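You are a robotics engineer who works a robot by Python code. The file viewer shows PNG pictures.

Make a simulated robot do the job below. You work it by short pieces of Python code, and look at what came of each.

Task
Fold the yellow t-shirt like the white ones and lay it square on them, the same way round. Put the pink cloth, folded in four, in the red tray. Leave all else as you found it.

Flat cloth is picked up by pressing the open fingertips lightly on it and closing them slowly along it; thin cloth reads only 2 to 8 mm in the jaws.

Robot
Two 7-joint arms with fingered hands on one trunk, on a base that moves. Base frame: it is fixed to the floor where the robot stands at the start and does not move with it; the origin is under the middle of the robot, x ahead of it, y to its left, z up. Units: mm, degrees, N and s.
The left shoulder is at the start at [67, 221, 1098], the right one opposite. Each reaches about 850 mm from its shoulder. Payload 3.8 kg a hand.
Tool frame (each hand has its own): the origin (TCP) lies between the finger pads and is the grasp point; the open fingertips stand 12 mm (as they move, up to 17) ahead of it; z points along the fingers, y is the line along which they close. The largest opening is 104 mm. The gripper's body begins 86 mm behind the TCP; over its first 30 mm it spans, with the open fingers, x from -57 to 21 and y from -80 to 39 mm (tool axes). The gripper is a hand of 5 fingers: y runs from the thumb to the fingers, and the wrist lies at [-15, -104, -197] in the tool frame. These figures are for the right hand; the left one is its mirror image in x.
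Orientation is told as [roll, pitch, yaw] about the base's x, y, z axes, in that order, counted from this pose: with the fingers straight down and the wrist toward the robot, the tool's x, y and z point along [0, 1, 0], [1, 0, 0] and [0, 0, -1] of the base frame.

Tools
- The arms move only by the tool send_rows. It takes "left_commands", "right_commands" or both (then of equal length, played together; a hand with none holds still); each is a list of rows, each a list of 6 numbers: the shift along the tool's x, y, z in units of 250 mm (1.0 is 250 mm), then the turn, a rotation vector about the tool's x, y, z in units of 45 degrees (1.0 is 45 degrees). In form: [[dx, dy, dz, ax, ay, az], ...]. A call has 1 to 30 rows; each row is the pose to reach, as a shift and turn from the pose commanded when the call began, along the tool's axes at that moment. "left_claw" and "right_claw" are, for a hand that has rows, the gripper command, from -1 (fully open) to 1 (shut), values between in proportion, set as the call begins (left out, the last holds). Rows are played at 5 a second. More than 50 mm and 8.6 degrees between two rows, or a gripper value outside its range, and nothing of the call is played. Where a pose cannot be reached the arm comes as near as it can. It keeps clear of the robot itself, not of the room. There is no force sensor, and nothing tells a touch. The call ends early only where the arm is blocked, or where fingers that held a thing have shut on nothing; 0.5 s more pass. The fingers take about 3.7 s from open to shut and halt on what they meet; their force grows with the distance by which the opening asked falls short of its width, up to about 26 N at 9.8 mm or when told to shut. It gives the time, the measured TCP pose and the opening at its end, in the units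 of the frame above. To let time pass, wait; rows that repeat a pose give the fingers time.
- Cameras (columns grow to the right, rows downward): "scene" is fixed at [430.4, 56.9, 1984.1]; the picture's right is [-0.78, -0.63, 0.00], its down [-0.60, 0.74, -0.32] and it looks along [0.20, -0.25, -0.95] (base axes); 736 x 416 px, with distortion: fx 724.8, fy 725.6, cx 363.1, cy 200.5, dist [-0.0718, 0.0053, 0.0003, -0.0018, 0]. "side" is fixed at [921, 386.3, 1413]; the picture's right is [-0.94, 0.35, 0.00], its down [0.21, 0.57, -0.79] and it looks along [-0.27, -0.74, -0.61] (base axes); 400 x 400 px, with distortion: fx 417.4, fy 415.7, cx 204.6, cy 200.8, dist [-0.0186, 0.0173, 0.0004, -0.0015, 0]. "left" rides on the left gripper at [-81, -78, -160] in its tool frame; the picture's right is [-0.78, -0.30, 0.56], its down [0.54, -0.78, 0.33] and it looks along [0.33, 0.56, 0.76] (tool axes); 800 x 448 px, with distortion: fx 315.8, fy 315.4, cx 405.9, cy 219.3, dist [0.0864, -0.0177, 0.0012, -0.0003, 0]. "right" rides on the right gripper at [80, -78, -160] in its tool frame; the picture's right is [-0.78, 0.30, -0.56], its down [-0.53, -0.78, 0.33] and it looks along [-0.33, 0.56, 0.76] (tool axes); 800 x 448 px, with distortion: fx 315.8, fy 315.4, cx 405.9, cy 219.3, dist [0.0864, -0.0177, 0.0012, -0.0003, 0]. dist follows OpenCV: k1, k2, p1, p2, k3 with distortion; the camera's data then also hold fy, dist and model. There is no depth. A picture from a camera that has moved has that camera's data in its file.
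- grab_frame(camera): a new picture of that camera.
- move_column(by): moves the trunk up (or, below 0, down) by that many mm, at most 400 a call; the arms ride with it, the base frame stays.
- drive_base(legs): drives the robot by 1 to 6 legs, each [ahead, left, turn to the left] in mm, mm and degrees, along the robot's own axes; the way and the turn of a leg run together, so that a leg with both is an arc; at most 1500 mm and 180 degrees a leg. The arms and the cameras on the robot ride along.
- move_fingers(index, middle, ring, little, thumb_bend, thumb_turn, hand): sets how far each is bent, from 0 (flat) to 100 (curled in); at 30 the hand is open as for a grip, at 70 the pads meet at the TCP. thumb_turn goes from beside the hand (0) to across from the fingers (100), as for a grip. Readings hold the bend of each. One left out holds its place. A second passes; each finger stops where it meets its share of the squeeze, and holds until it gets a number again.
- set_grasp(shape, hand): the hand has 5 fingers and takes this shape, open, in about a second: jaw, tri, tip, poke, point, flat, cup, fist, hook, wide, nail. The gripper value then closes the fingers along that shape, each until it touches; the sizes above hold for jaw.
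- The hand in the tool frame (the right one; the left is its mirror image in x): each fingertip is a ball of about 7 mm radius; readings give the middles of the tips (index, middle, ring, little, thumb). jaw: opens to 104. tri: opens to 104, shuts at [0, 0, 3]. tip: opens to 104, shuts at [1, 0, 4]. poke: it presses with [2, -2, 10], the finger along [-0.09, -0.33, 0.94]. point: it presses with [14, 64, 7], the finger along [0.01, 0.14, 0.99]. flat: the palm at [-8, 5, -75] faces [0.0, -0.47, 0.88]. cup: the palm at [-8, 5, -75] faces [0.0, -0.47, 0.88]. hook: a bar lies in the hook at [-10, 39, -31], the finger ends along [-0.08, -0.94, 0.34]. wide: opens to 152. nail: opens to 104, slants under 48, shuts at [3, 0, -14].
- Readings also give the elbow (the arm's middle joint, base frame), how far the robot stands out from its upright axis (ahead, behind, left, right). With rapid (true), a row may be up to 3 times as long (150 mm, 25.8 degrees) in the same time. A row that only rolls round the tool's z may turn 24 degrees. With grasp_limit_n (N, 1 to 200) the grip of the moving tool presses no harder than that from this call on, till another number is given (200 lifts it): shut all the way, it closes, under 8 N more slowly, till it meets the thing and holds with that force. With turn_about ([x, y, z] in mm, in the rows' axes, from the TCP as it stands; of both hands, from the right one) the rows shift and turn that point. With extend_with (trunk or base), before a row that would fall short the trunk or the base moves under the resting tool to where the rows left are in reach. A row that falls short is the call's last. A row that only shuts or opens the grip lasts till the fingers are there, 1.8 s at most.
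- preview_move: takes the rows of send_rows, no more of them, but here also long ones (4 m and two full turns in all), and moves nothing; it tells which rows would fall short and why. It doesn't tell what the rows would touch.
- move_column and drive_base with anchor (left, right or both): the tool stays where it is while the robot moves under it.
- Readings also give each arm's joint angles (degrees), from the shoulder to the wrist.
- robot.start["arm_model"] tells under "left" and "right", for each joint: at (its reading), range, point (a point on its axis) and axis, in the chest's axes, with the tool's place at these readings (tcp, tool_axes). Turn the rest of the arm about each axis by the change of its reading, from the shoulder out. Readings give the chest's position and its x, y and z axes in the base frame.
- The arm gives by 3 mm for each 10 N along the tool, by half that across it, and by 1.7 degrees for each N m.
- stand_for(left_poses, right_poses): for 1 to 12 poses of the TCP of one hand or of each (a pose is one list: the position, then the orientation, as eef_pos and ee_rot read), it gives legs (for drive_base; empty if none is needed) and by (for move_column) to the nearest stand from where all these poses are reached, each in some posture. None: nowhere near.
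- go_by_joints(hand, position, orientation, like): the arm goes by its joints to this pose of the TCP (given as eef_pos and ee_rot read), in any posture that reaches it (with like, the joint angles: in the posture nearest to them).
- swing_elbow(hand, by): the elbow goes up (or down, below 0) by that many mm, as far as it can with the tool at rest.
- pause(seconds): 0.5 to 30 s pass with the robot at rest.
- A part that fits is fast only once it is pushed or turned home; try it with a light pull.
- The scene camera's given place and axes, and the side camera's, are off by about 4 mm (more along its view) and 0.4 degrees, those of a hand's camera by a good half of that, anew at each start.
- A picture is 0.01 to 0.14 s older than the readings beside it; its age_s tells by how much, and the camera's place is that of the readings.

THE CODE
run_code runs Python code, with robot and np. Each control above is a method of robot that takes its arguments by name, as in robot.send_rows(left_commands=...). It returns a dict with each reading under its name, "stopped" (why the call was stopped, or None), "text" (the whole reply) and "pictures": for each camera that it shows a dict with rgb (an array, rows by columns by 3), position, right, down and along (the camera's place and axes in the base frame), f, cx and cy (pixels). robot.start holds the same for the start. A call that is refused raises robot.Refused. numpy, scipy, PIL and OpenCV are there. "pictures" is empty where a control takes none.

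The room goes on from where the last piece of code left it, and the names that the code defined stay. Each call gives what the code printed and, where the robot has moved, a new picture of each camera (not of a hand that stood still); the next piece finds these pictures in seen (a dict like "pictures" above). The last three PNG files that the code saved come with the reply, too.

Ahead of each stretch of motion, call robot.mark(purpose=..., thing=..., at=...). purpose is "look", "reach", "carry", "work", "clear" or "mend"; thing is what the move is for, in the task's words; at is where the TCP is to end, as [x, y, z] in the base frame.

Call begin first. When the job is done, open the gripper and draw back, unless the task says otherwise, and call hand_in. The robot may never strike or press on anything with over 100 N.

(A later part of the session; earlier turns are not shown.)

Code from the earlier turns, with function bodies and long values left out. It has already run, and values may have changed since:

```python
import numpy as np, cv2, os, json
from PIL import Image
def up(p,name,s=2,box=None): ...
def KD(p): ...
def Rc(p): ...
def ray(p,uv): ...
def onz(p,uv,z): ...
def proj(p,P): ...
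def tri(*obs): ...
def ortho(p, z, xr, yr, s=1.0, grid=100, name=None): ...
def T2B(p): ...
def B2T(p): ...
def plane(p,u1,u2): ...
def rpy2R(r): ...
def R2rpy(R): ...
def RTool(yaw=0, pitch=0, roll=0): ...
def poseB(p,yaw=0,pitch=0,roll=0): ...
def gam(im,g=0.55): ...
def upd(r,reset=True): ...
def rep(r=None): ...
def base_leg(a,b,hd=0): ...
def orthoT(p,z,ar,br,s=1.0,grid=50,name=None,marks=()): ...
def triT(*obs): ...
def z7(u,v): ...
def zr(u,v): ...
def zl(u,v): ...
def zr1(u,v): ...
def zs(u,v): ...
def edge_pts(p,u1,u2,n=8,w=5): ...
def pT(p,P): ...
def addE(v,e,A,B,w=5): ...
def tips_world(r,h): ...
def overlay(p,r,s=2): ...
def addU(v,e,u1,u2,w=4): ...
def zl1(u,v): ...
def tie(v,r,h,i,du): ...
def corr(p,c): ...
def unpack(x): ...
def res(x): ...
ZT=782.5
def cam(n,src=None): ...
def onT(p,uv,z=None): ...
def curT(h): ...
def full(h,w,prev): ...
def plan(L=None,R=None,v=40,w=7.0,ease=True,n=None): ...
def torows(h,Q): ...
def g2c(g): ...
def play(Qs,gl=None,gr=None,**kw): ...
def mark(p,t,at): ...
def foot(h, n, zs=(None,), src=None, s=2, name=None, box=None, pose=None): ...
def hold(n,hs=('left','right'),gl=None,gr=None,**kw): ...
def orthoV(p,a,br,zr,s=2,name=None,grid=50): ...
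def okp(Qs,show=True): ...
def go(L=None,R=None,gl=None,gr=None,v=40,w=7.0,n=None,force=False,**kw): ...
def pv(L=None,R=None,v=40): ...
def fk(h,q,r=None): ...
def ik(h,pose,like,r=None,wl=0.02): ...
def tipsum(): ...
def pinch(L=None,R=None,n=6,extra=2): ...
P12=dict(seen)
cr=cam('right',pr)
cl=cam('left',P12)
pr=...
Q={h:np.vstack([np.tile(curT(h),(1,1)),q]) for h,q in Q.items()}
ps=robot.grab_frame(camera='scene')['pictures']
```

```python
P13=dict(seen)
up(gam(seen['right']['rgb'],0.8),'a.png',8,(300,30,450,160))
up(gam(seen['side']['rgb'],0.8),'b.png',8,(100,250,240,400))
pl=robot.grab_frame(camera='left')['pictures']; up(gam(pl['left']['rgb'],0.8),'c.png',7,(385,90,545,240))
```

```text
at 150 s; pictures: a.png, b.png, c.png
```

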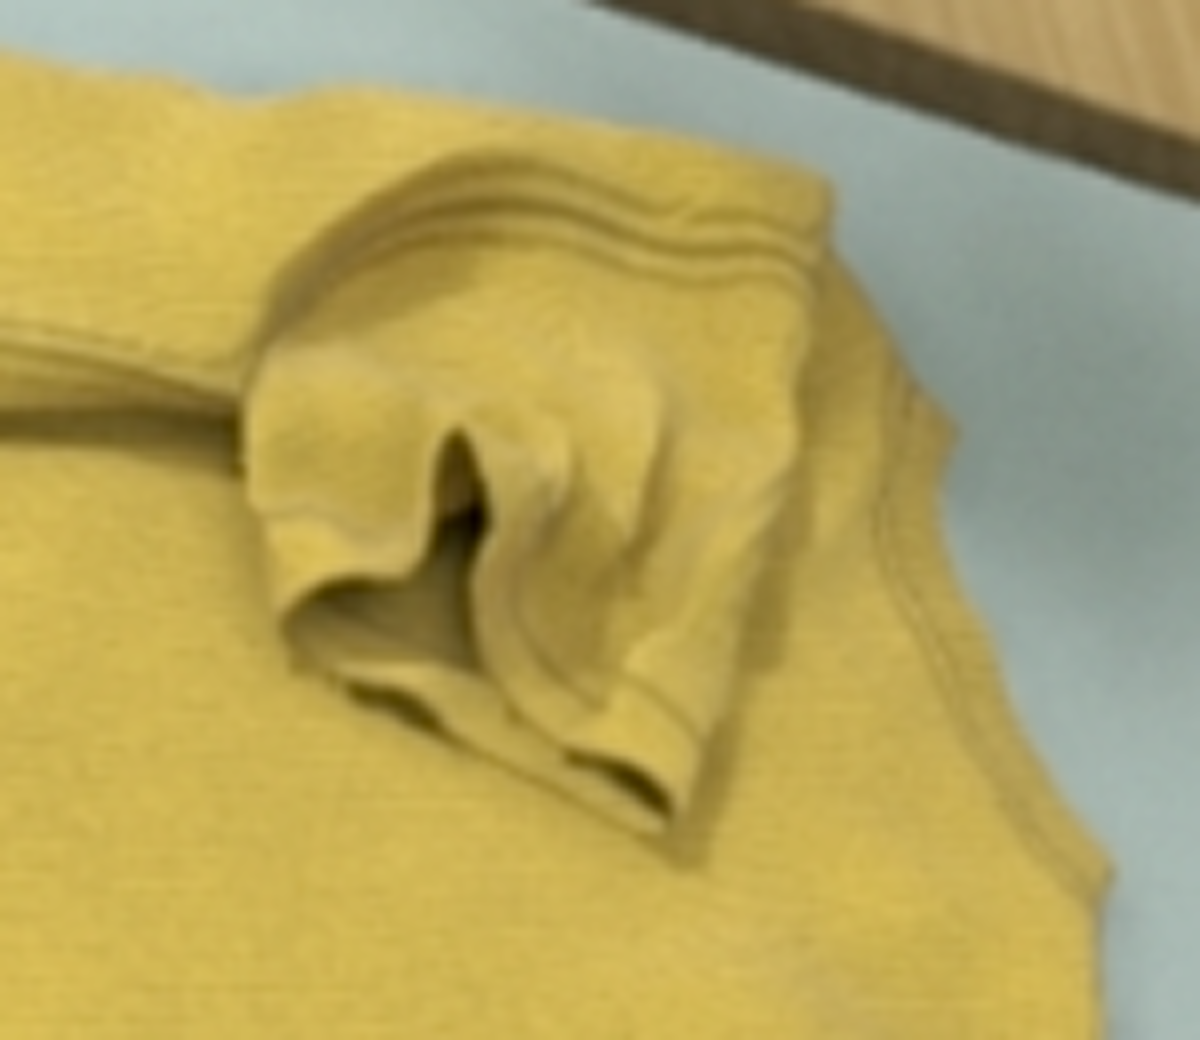

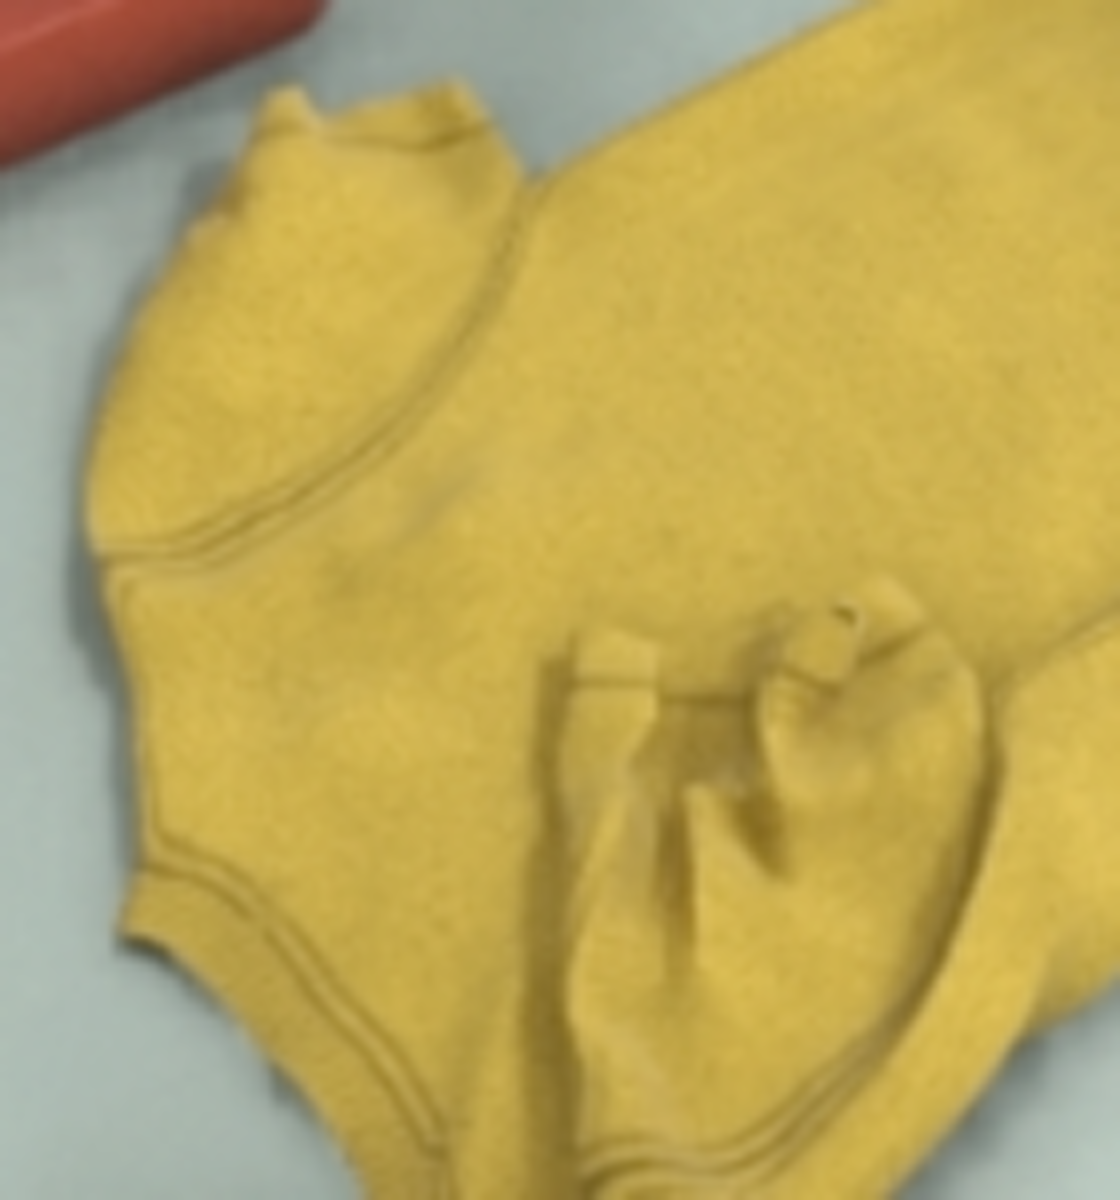

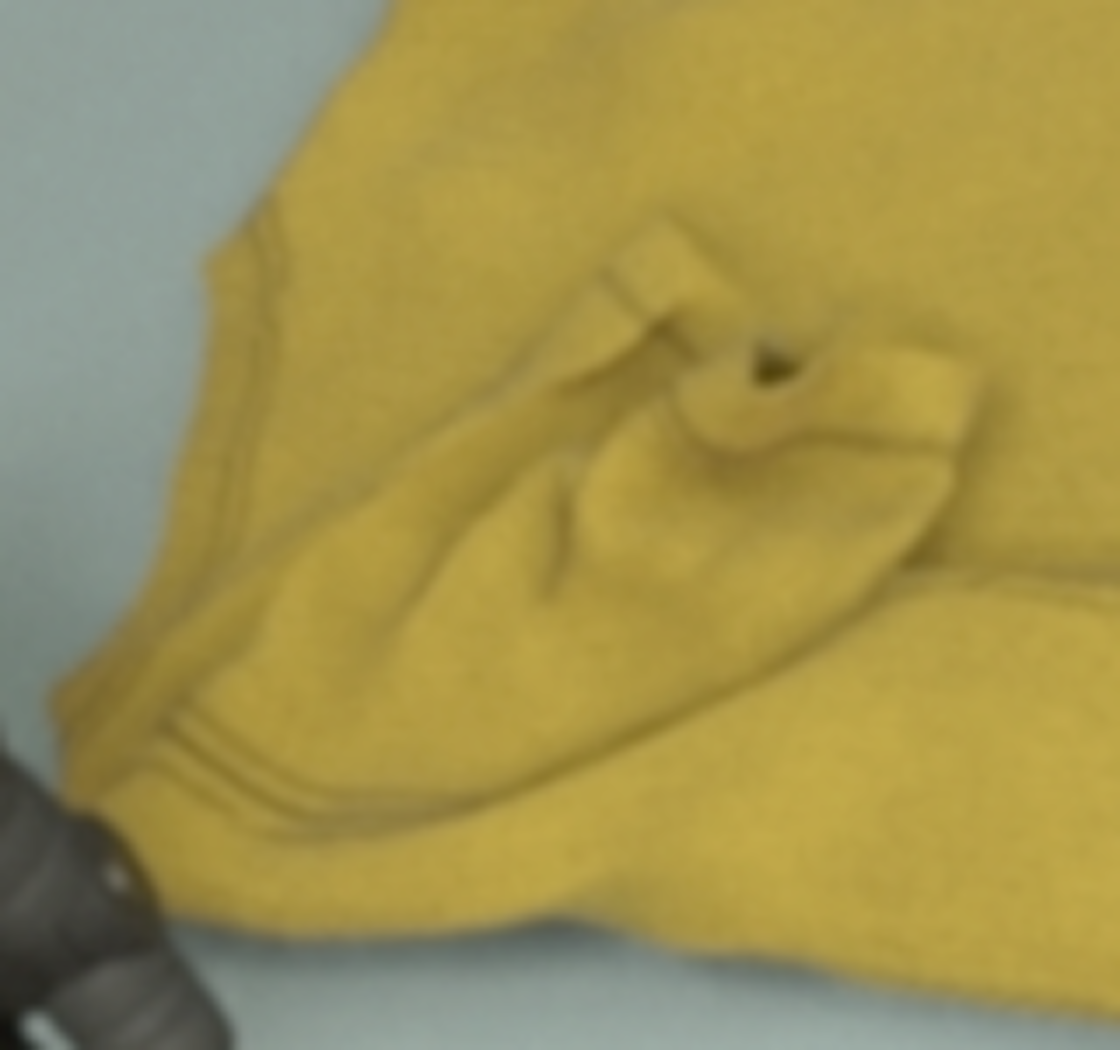

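```python
mark('work','yellow t-shirt left sleeve',[347,-164,798])
if go([[335,-140,860,-38,0,0],[347,-164,820,-35,0,0],[347,-164,798]],None,gl=20,v=[45,25,12]):
    tipsum(); pinch([[347,-164,798]],None,n=3,extra=2); tipsum()
    go([[352,-168,805],[370,-184,803,-25]],None,v=8)
    pl=robot.grab_frame(camera='left')['pictures']; up(gam(pl['left']['rgb'],0.8),'b.png',3,(300,150,800,448)); tipsum()
```

```text
left idx-thumb 34.9 mid-thumb 35.6 dz -0.8 [62.0, 62.0, 63.0, 62.0, 62.0, 100.0]
   right idx-thumb 49.9 mid-thumb 50.5 dz -0.2 [57.0, 57.0, 57.0, 57.0, 57.0, 100.0]
   left idx-thumb 12.1 mid-thumb 13.4 dz -0.4 [70.0, 71.0, 72.0, 72.0, 70.0, 100.0]
   right idx-thumb 49.9 mid-thumb 50.5 dz -0.2 [57.0, 57.0, 57.0, 57.0, 57.0, 100.0]
   left idx-thumb 11.5 mid-thumb 13.1 dz -0.6 [70.0, 71.0, 72.0, 72.0, 70.0, 100.0]
   right idx-thumb 49.9 mid-thumb 50.5 dz -0.2 [57.0, 57.0, 57.0, 57.0, 57.0, 100.0]
at 157 s; pictures: scene, left, side, b.png
```

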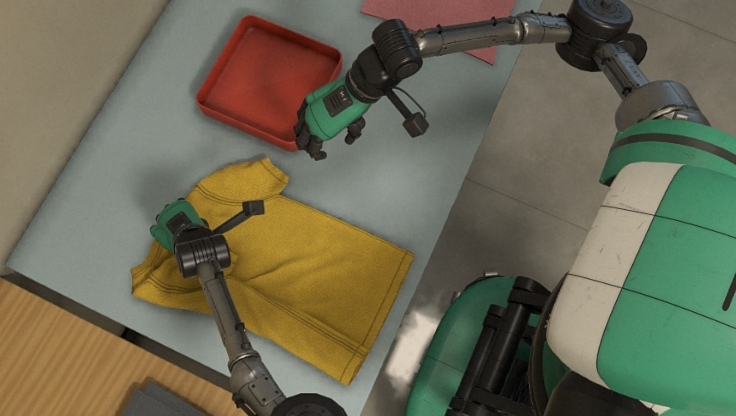

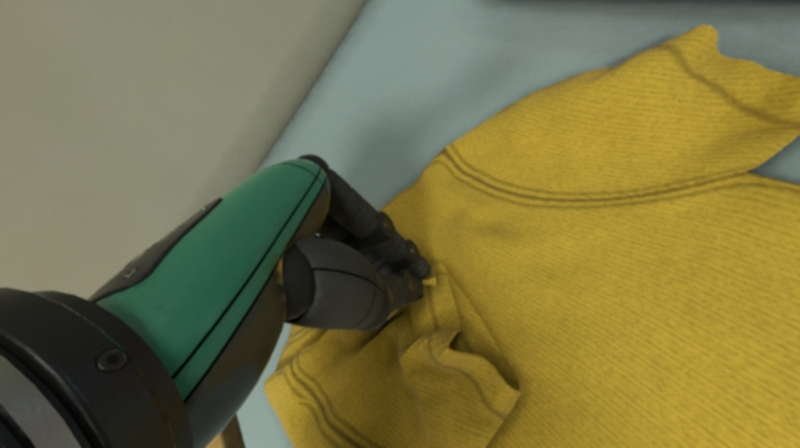

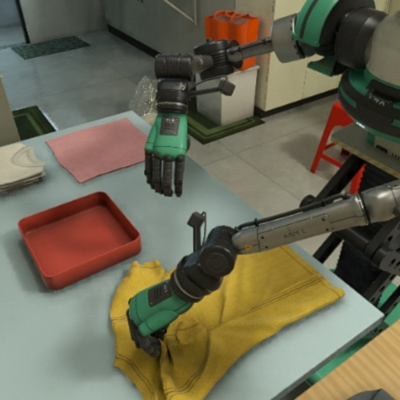

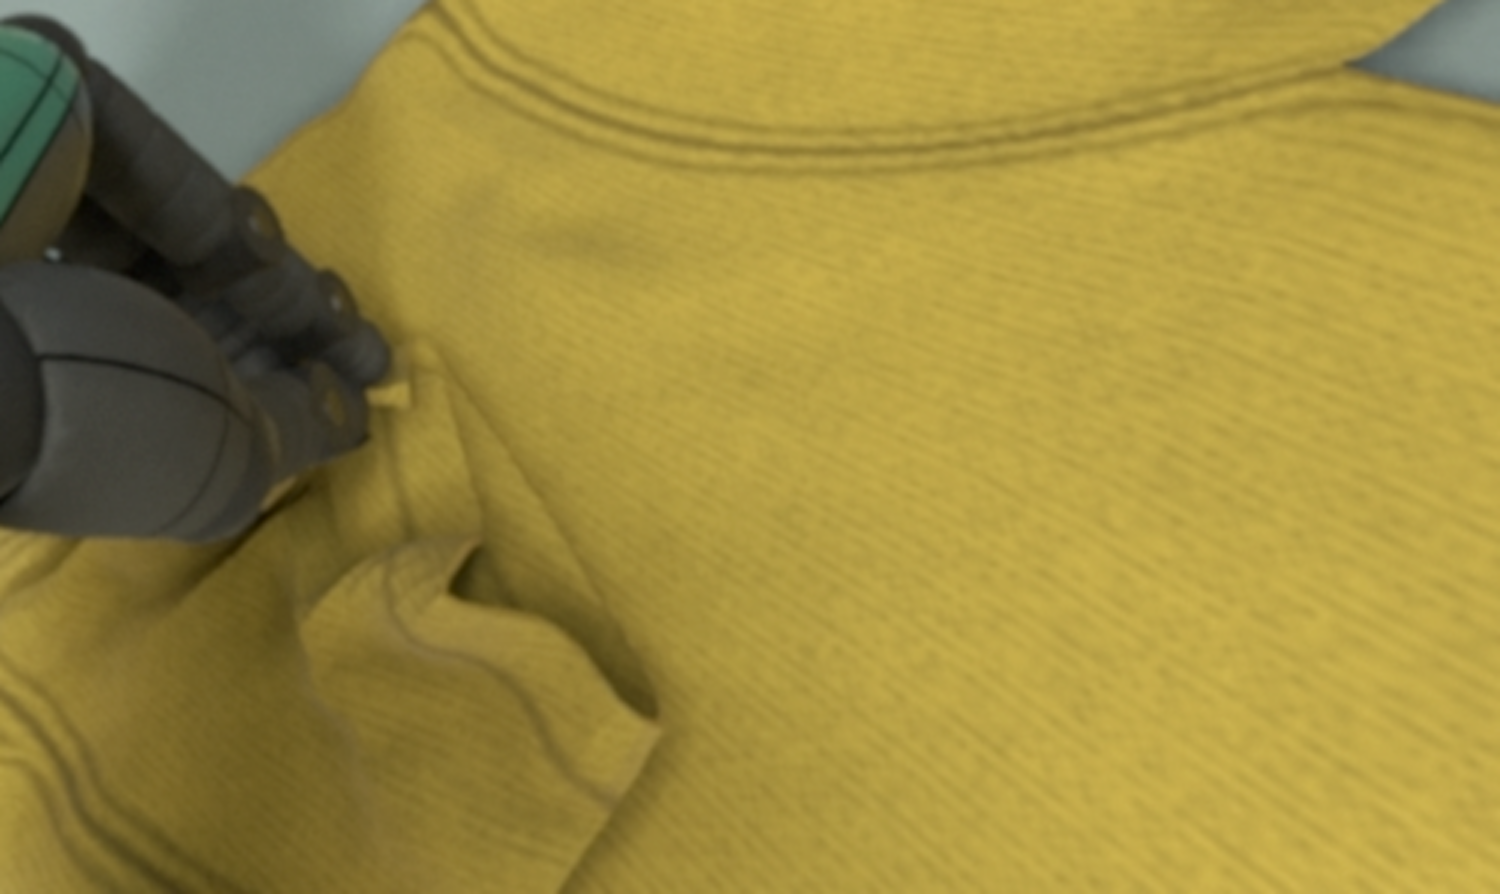

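```python
mark('mend','yellow t-shirt left sleeve',[349,-168,801])
go([[349,-168,802,-33]],None,v=9)
hold(4,('left',),gl=22)
go([[349,-168,835],[130,-60,880,-70,0,0]],None,v=[15,45]); rep()
ps=robot.grab_frame(camera='scene')['pictures']; orthoT(cam('scene',ps),ZT+10,(-10,500),(-400,30),2.2,name='a.png')
pr=robot.grab_frame(camera='right')['pictures']; up(gam(pr['right']['rgb'],0.8),'b.png',3,(0,0,480,300))
```

```text
t 162.9 stopped None base T [-315. -235.] 0.0 chest [-299. -237. 1150.] trunk [-221.0, 236.0]
  left [129.9 -60.7 879.9] ypr [-69.9   0.    0.1] gap 22.4 elbow [-136.  249. 1158.] q [110, 70, -115, 116, 108, -43, -35]
  right [ 200.2 -379.9  929.5] ypr [49.9  0.  -0.2] gap 35.0 elbow [ -95. -676. 1036.] q [59, 52, -46, 110, 74, -71, -4]
at 163 s; pictures: scene, left, side, a.png, b.png
```

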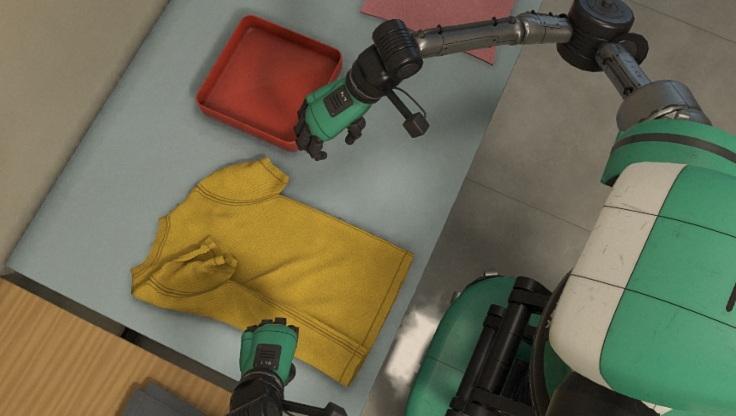

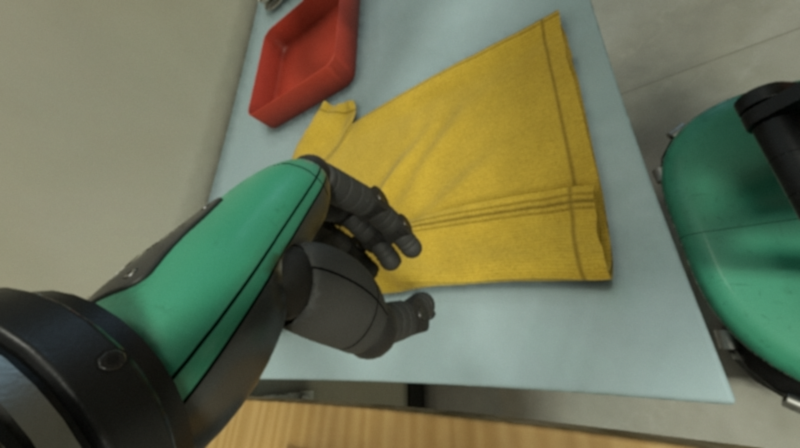

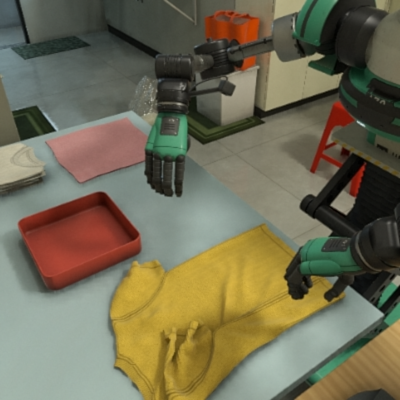

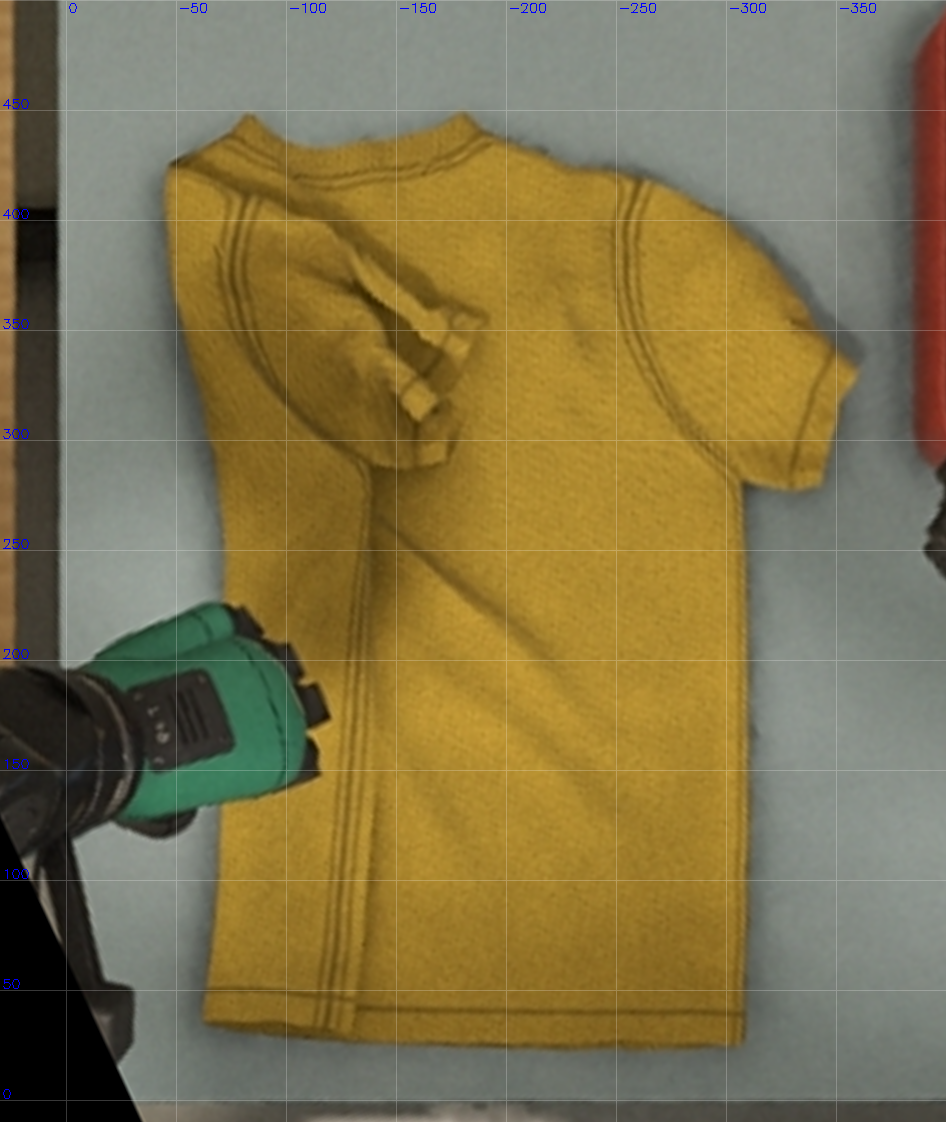

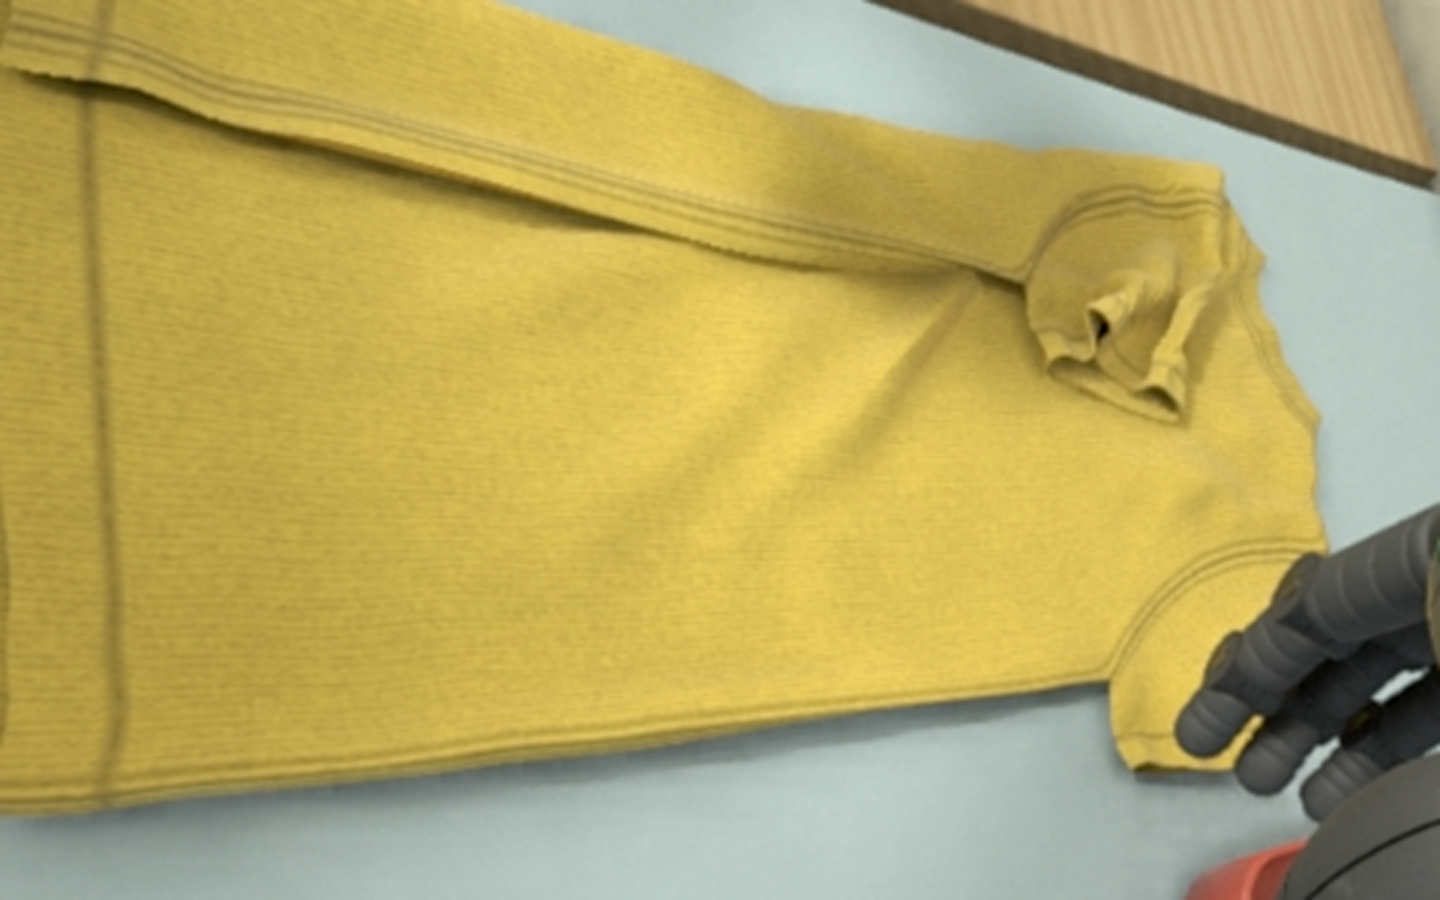

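```python
mark('mend','yellow t-shirt left side',[143,-88,795])
if go([[160,-98,830,-88,0,0],[160,-99,805],[160,-99,795]],None,v=[40,20,8]):
    tipsum(); go([[143,-88,795]],None,v=6); tipsum()
    go([[143,-88,830],[60,-230,880,-88]],None,gl=28,v=[15,40]); rep()
ps=robot.grab_frame(camera='scene')['pictures']; orthoT(cam('scene',ps),ZT+10,(-10,500),(-400,30),2.2,name='a.png')
```

```text
left idx-thumb 35.9 mid-thumb 38.0 dz 1.6 [62.0, 62.0, 61.0, 61.0, 61.0, 100.0]
   right idx-thumb 49.9 mid-thumb 50.5 dz -0.1 [57.0, 57.0, 57.0, 57.0, 57.0, 100.0]
   left idx-thumb 39.8 mid-thumb 39.3 dz 1.6 [61.0, 62.0, 62.0, 62.0, 60.0, 100.0]
   right idx-thumb 49.9 mid-thumb 50.5 dz -0.1 [57.0, 57.0, 57.0, 57.0, 57.0, 100.0]
t 168.8 stopped None base T [-315. -235.] 0.0 chest [-298. -237. 1147.] trunk [-221.0, 236.0]
  left [  60.7 -230.4  880.3] ypr [-87.8   0.    0. ] gap 27.4 elbow [ -34.  167. 1187.] q [113, 44, -117, 122, 103, -35, -20]
  right [ 200.6 -379.8  930.2] ypr [49.9 -0.1 -0.2] gap 35.0 elbow [ -94. -676. 1034.] q [59, 52, -46, 110, 74, -71, -4]
at 169 s; pictures: scene, left, side, a.png
```

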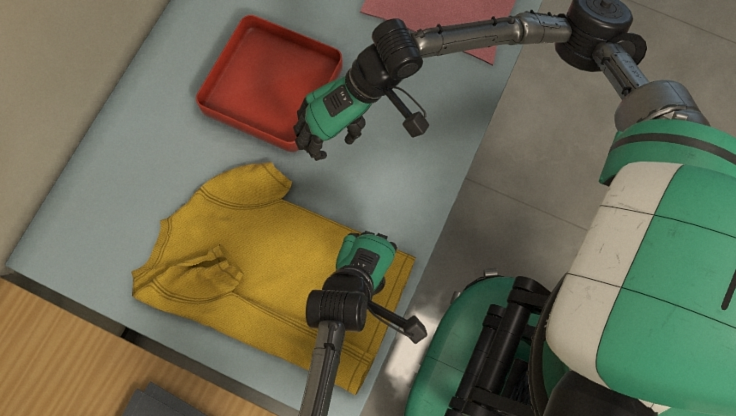

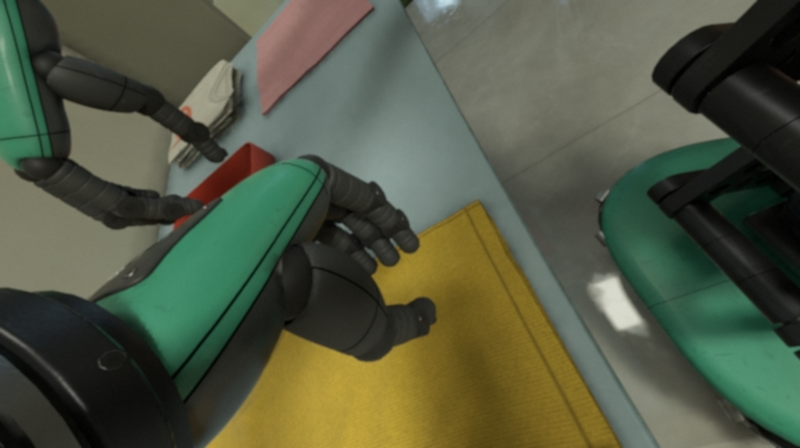

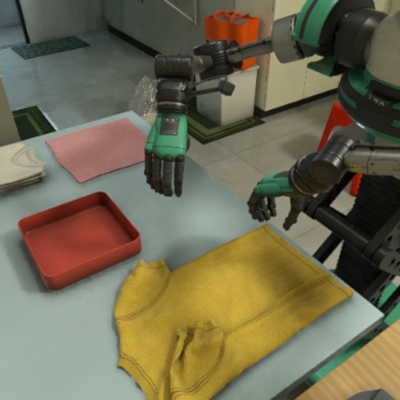

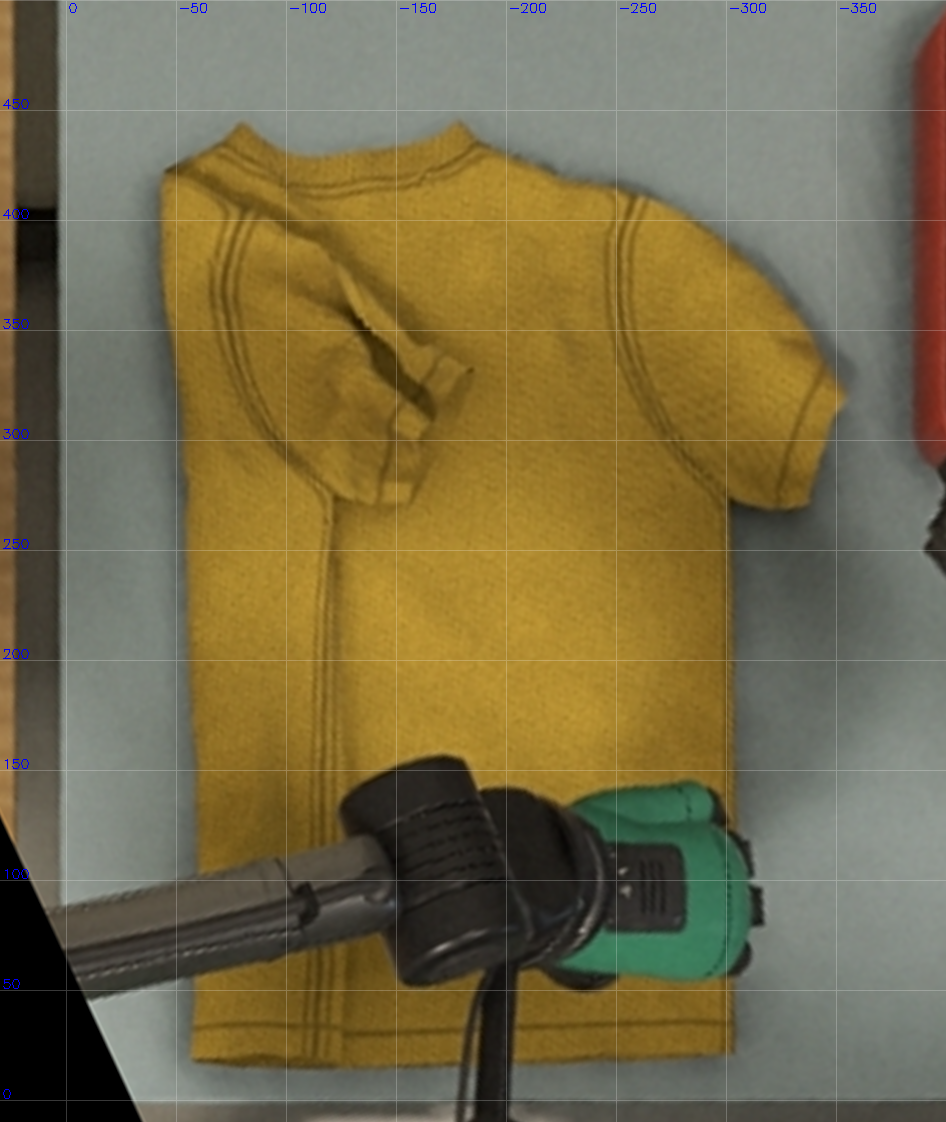

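```python
L=[[50,-275,850,-90,0,0],[48,-285,825,-90,0,0]];R=[[325,-325,875,85,0,-14],[350,-321,835,93,0,-20]]
L2=[[48,-285,792],[48,-272,803],[48,-258,817,-90,-6],[48,-240,819,-90,-14],[48,-220,811,-90,-22]]
R2=[[350,-321,795],[346,-315,820],[342,-270,858,75,0,-15],[341,-205,858,58,-4,-10],[343,-150,815,45,-6,-6]]
if pv(L+L2,R+R2):
    mark('reach','yellow t-shirt right side',[350,-321,795])
    go(L,R,gl=28,gr=18,v=[42,30]); rep()
    pr=robot.grab_frame(camera='right')['pictures']; pl=robot.grab_frame(camera='left')['pictures']
    a=foot('left','left',(795,),src=pl,s=3,box=(330,160,600,400)); b=foot('right','right',(796,),src=pr,s=3,box=(230,160,500,400))
    Image.fromarray(np.hstack([a,b])).save('a.png')
```

```text
preview ok
t 170.8 stopped None base T [-315. -235.] 0.0 chest [-299. -237. 1148.] trunk [-221.0, 236.0]
  left [  48.3 -285.4  825. ] ypr [-89.6   0.   -0.1] gap 27.4 elbow [   6.  109. 1169.] q [107, 30, -120, 116, 93, -27, -10]
  right [ 350.4 -320.1  834.7] ypr [ 93.   -0.3 -20. ] gap 19.0 elbow [  -7. -541. 1017.] q [68, 21, -51, 56, 83, -66, -81]
at 171 s; pictures: scene, right, left, side, a.png
```

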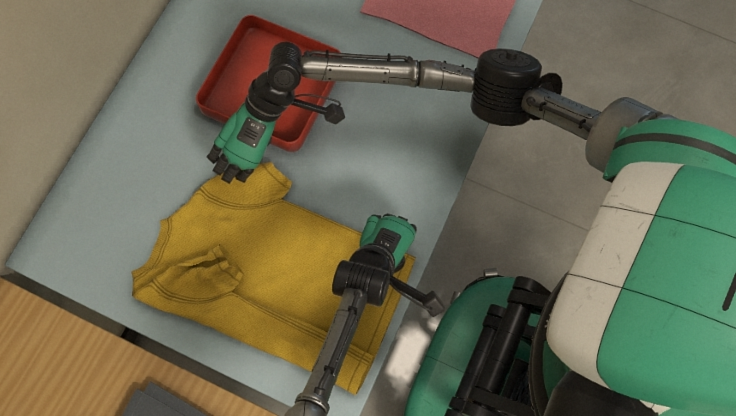

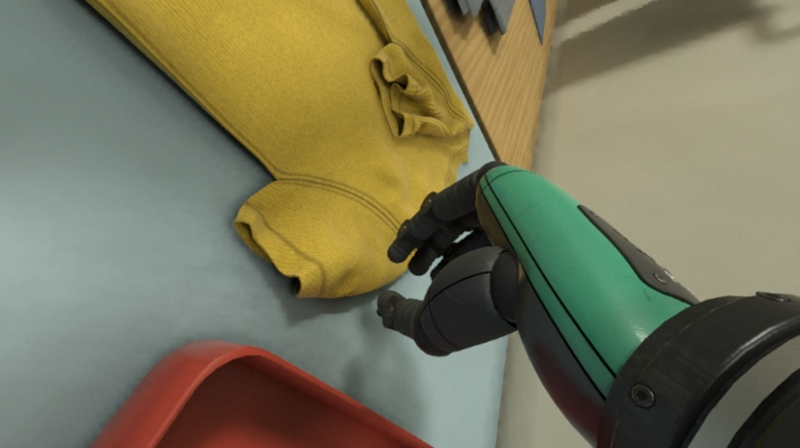

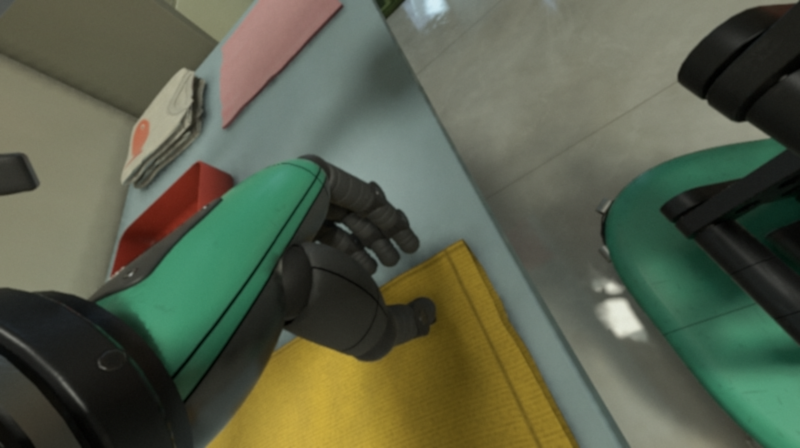

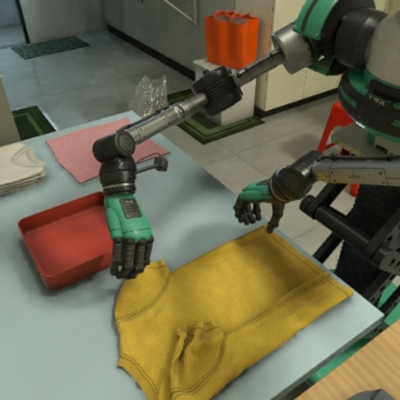

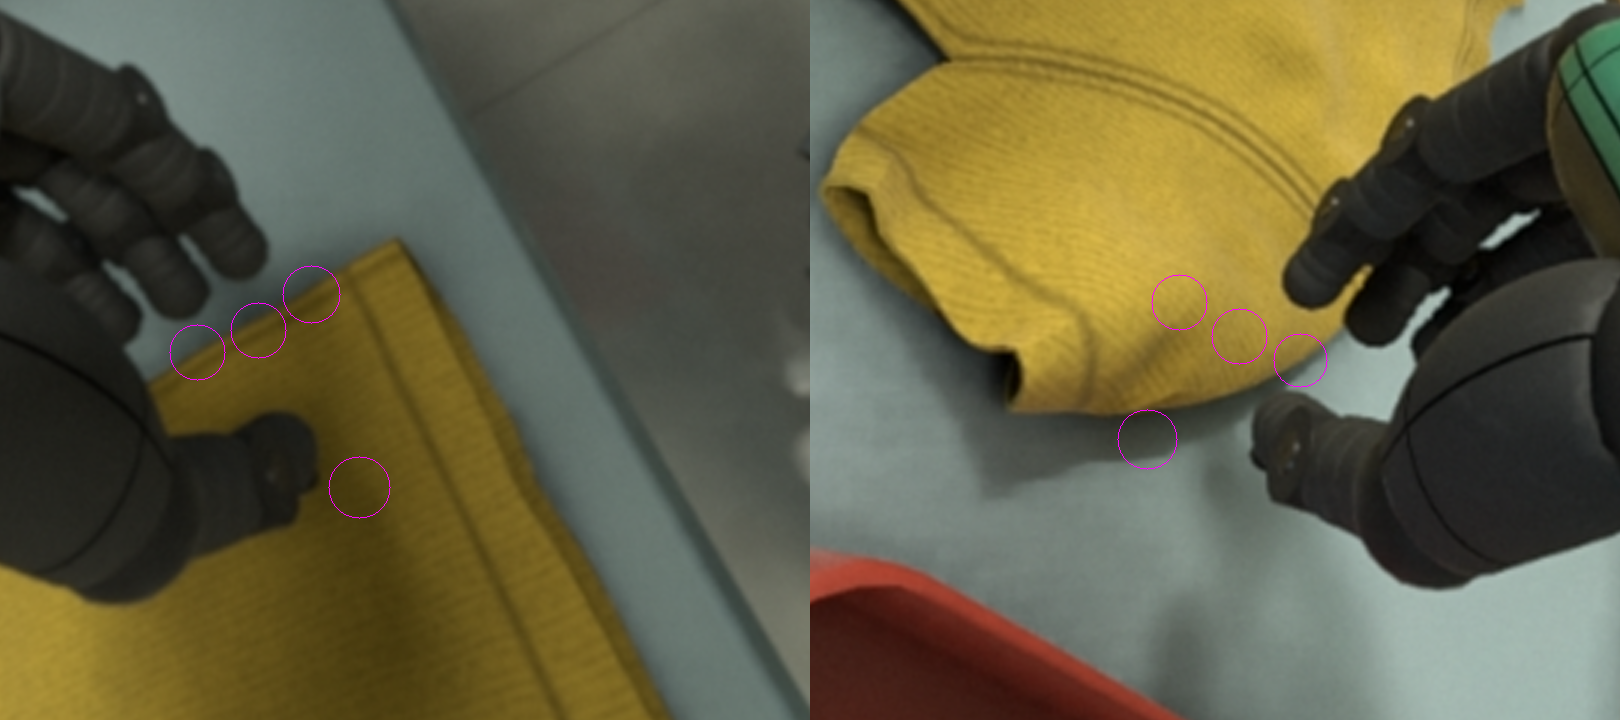

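```python
import inspect
src={}
for c in ['scene','side','left','right']:
    src.update(robot.grab_frame(camera=c)['pictures'])
rep()
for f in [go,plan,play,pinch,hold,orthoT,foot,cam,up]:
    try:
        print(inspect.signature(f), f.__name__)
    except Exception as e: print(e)
orthoT(cam('scene',src),786,(-40,660),(-1040,60),1.0,name='o1.png')
up(src['side'],'side.png',2.5)
up(src['right'],'right.png',1.5)
```

```text
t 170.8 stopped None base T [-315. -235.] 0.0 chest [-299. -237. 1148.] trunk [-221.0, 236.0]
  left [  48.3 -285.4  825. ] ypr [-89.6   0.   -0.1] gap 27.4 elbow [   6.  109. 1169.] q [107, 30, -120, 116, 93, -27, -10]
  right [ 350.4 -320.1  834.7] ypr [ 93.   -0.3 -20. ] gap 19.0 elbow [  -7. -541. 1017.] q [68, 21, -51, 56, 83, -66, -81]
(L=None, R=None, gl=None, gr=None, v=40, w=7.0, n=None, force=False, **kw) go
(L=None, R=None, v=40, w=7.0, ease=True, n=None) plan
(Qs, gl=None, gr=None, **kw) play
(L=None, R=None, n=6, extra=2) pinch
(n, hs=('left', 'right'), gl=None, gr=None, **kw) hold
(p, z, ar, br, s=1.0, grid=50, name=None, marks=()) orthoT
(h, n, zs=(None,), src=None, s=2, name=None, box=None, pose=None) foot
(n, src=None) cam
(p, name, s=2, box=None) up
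at 171 s; pictures: o1.png, side.png, right.png
```

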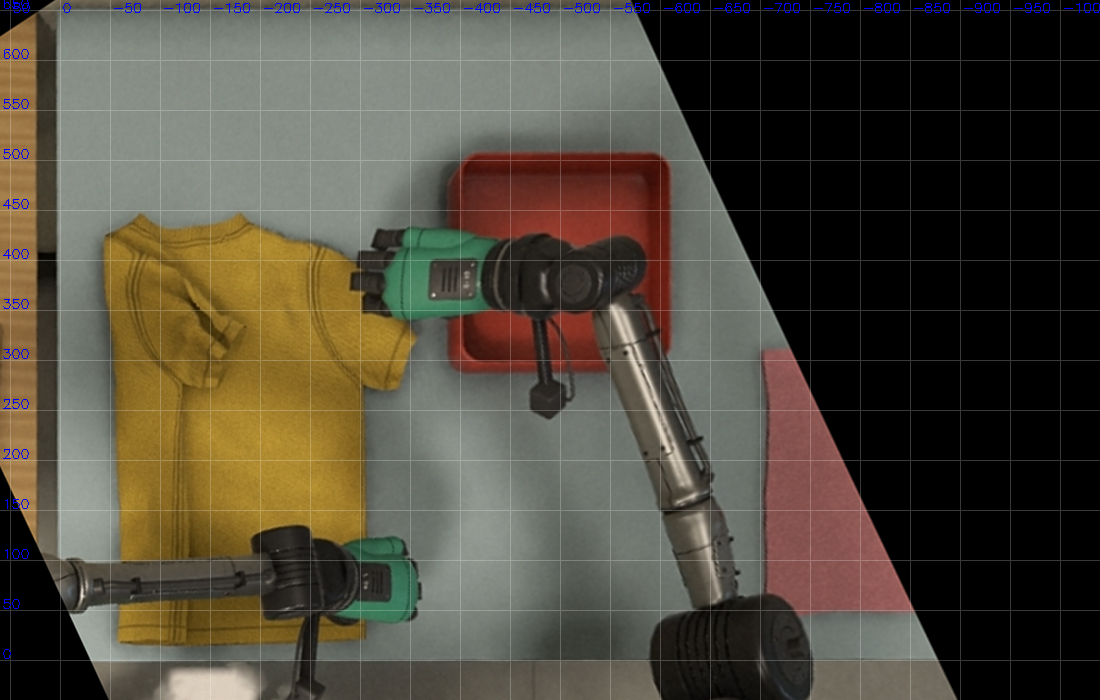

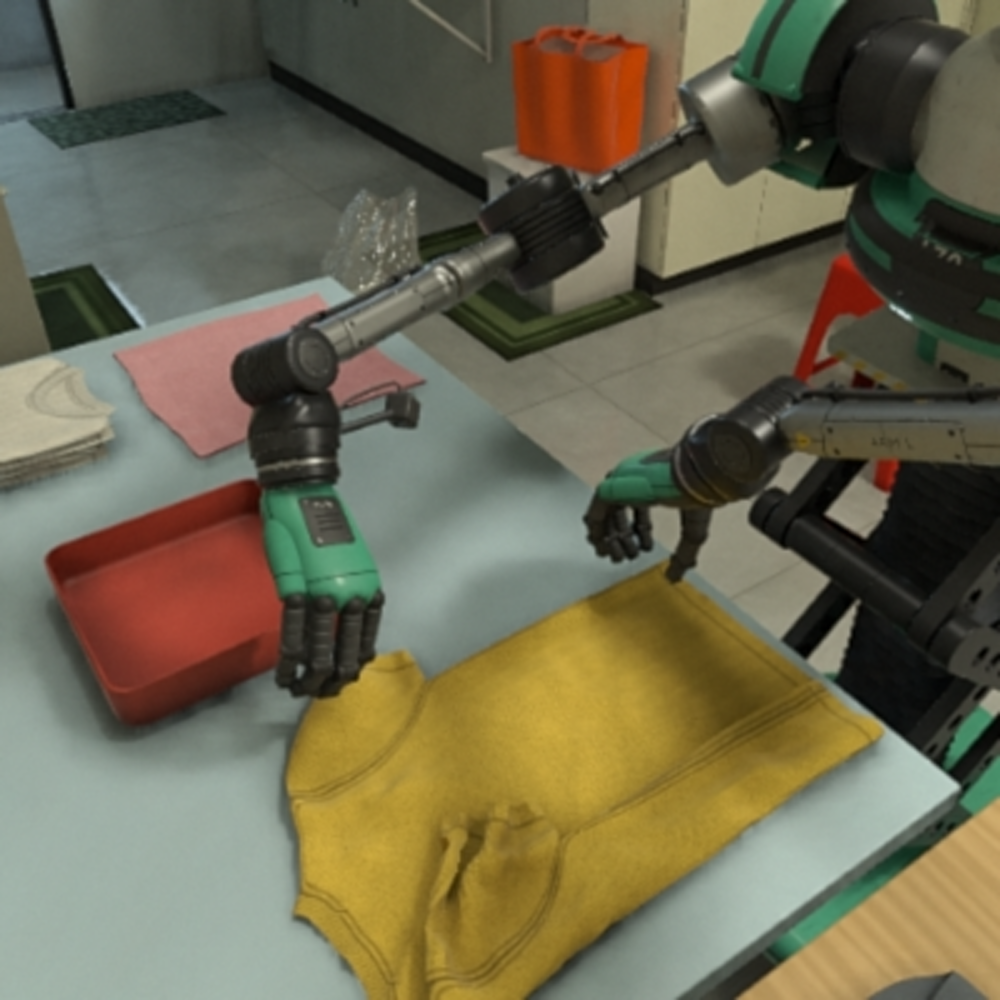

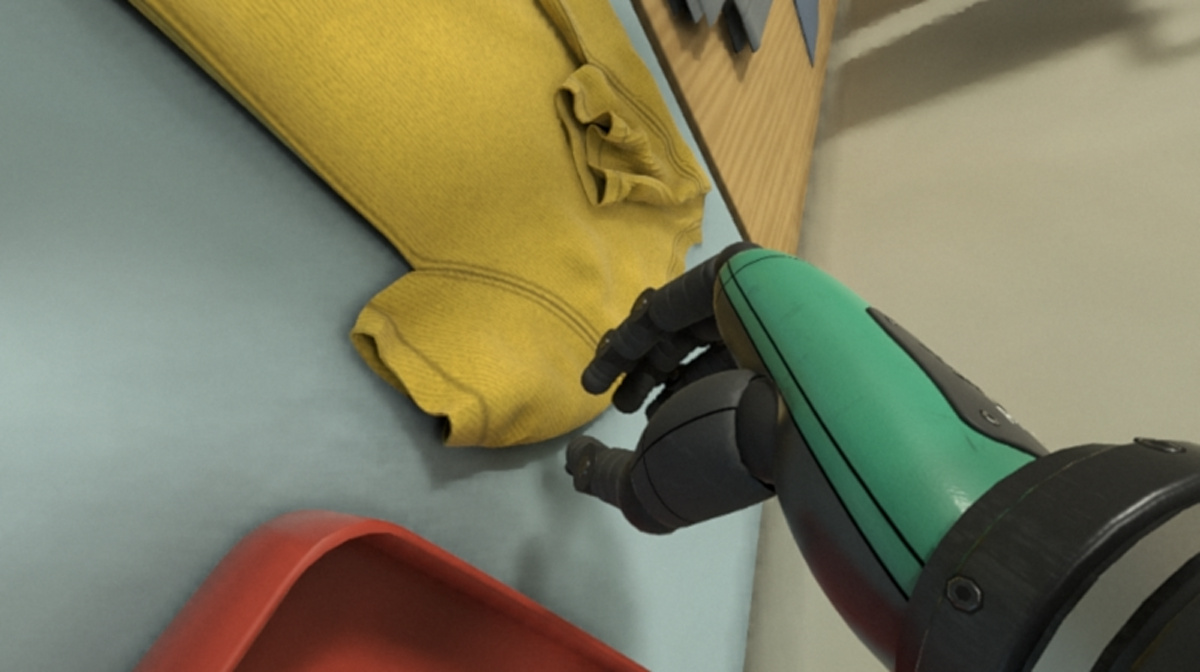

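```python
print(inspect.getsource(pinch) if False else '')
foot('left','left',(784,),src=src,s=2,name='fl.png')
foot('right','right',(784,),src=src,s=2,name='fr.png')
tipsum()
```

```text
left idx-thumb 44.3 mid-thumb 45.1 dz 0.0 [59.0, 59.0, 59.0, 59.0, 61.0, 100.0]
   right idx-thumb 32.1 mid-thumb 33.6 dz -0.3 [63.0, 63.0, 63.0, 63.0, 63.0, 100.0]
at 171 s; pictures: fl.png, fr.png
```

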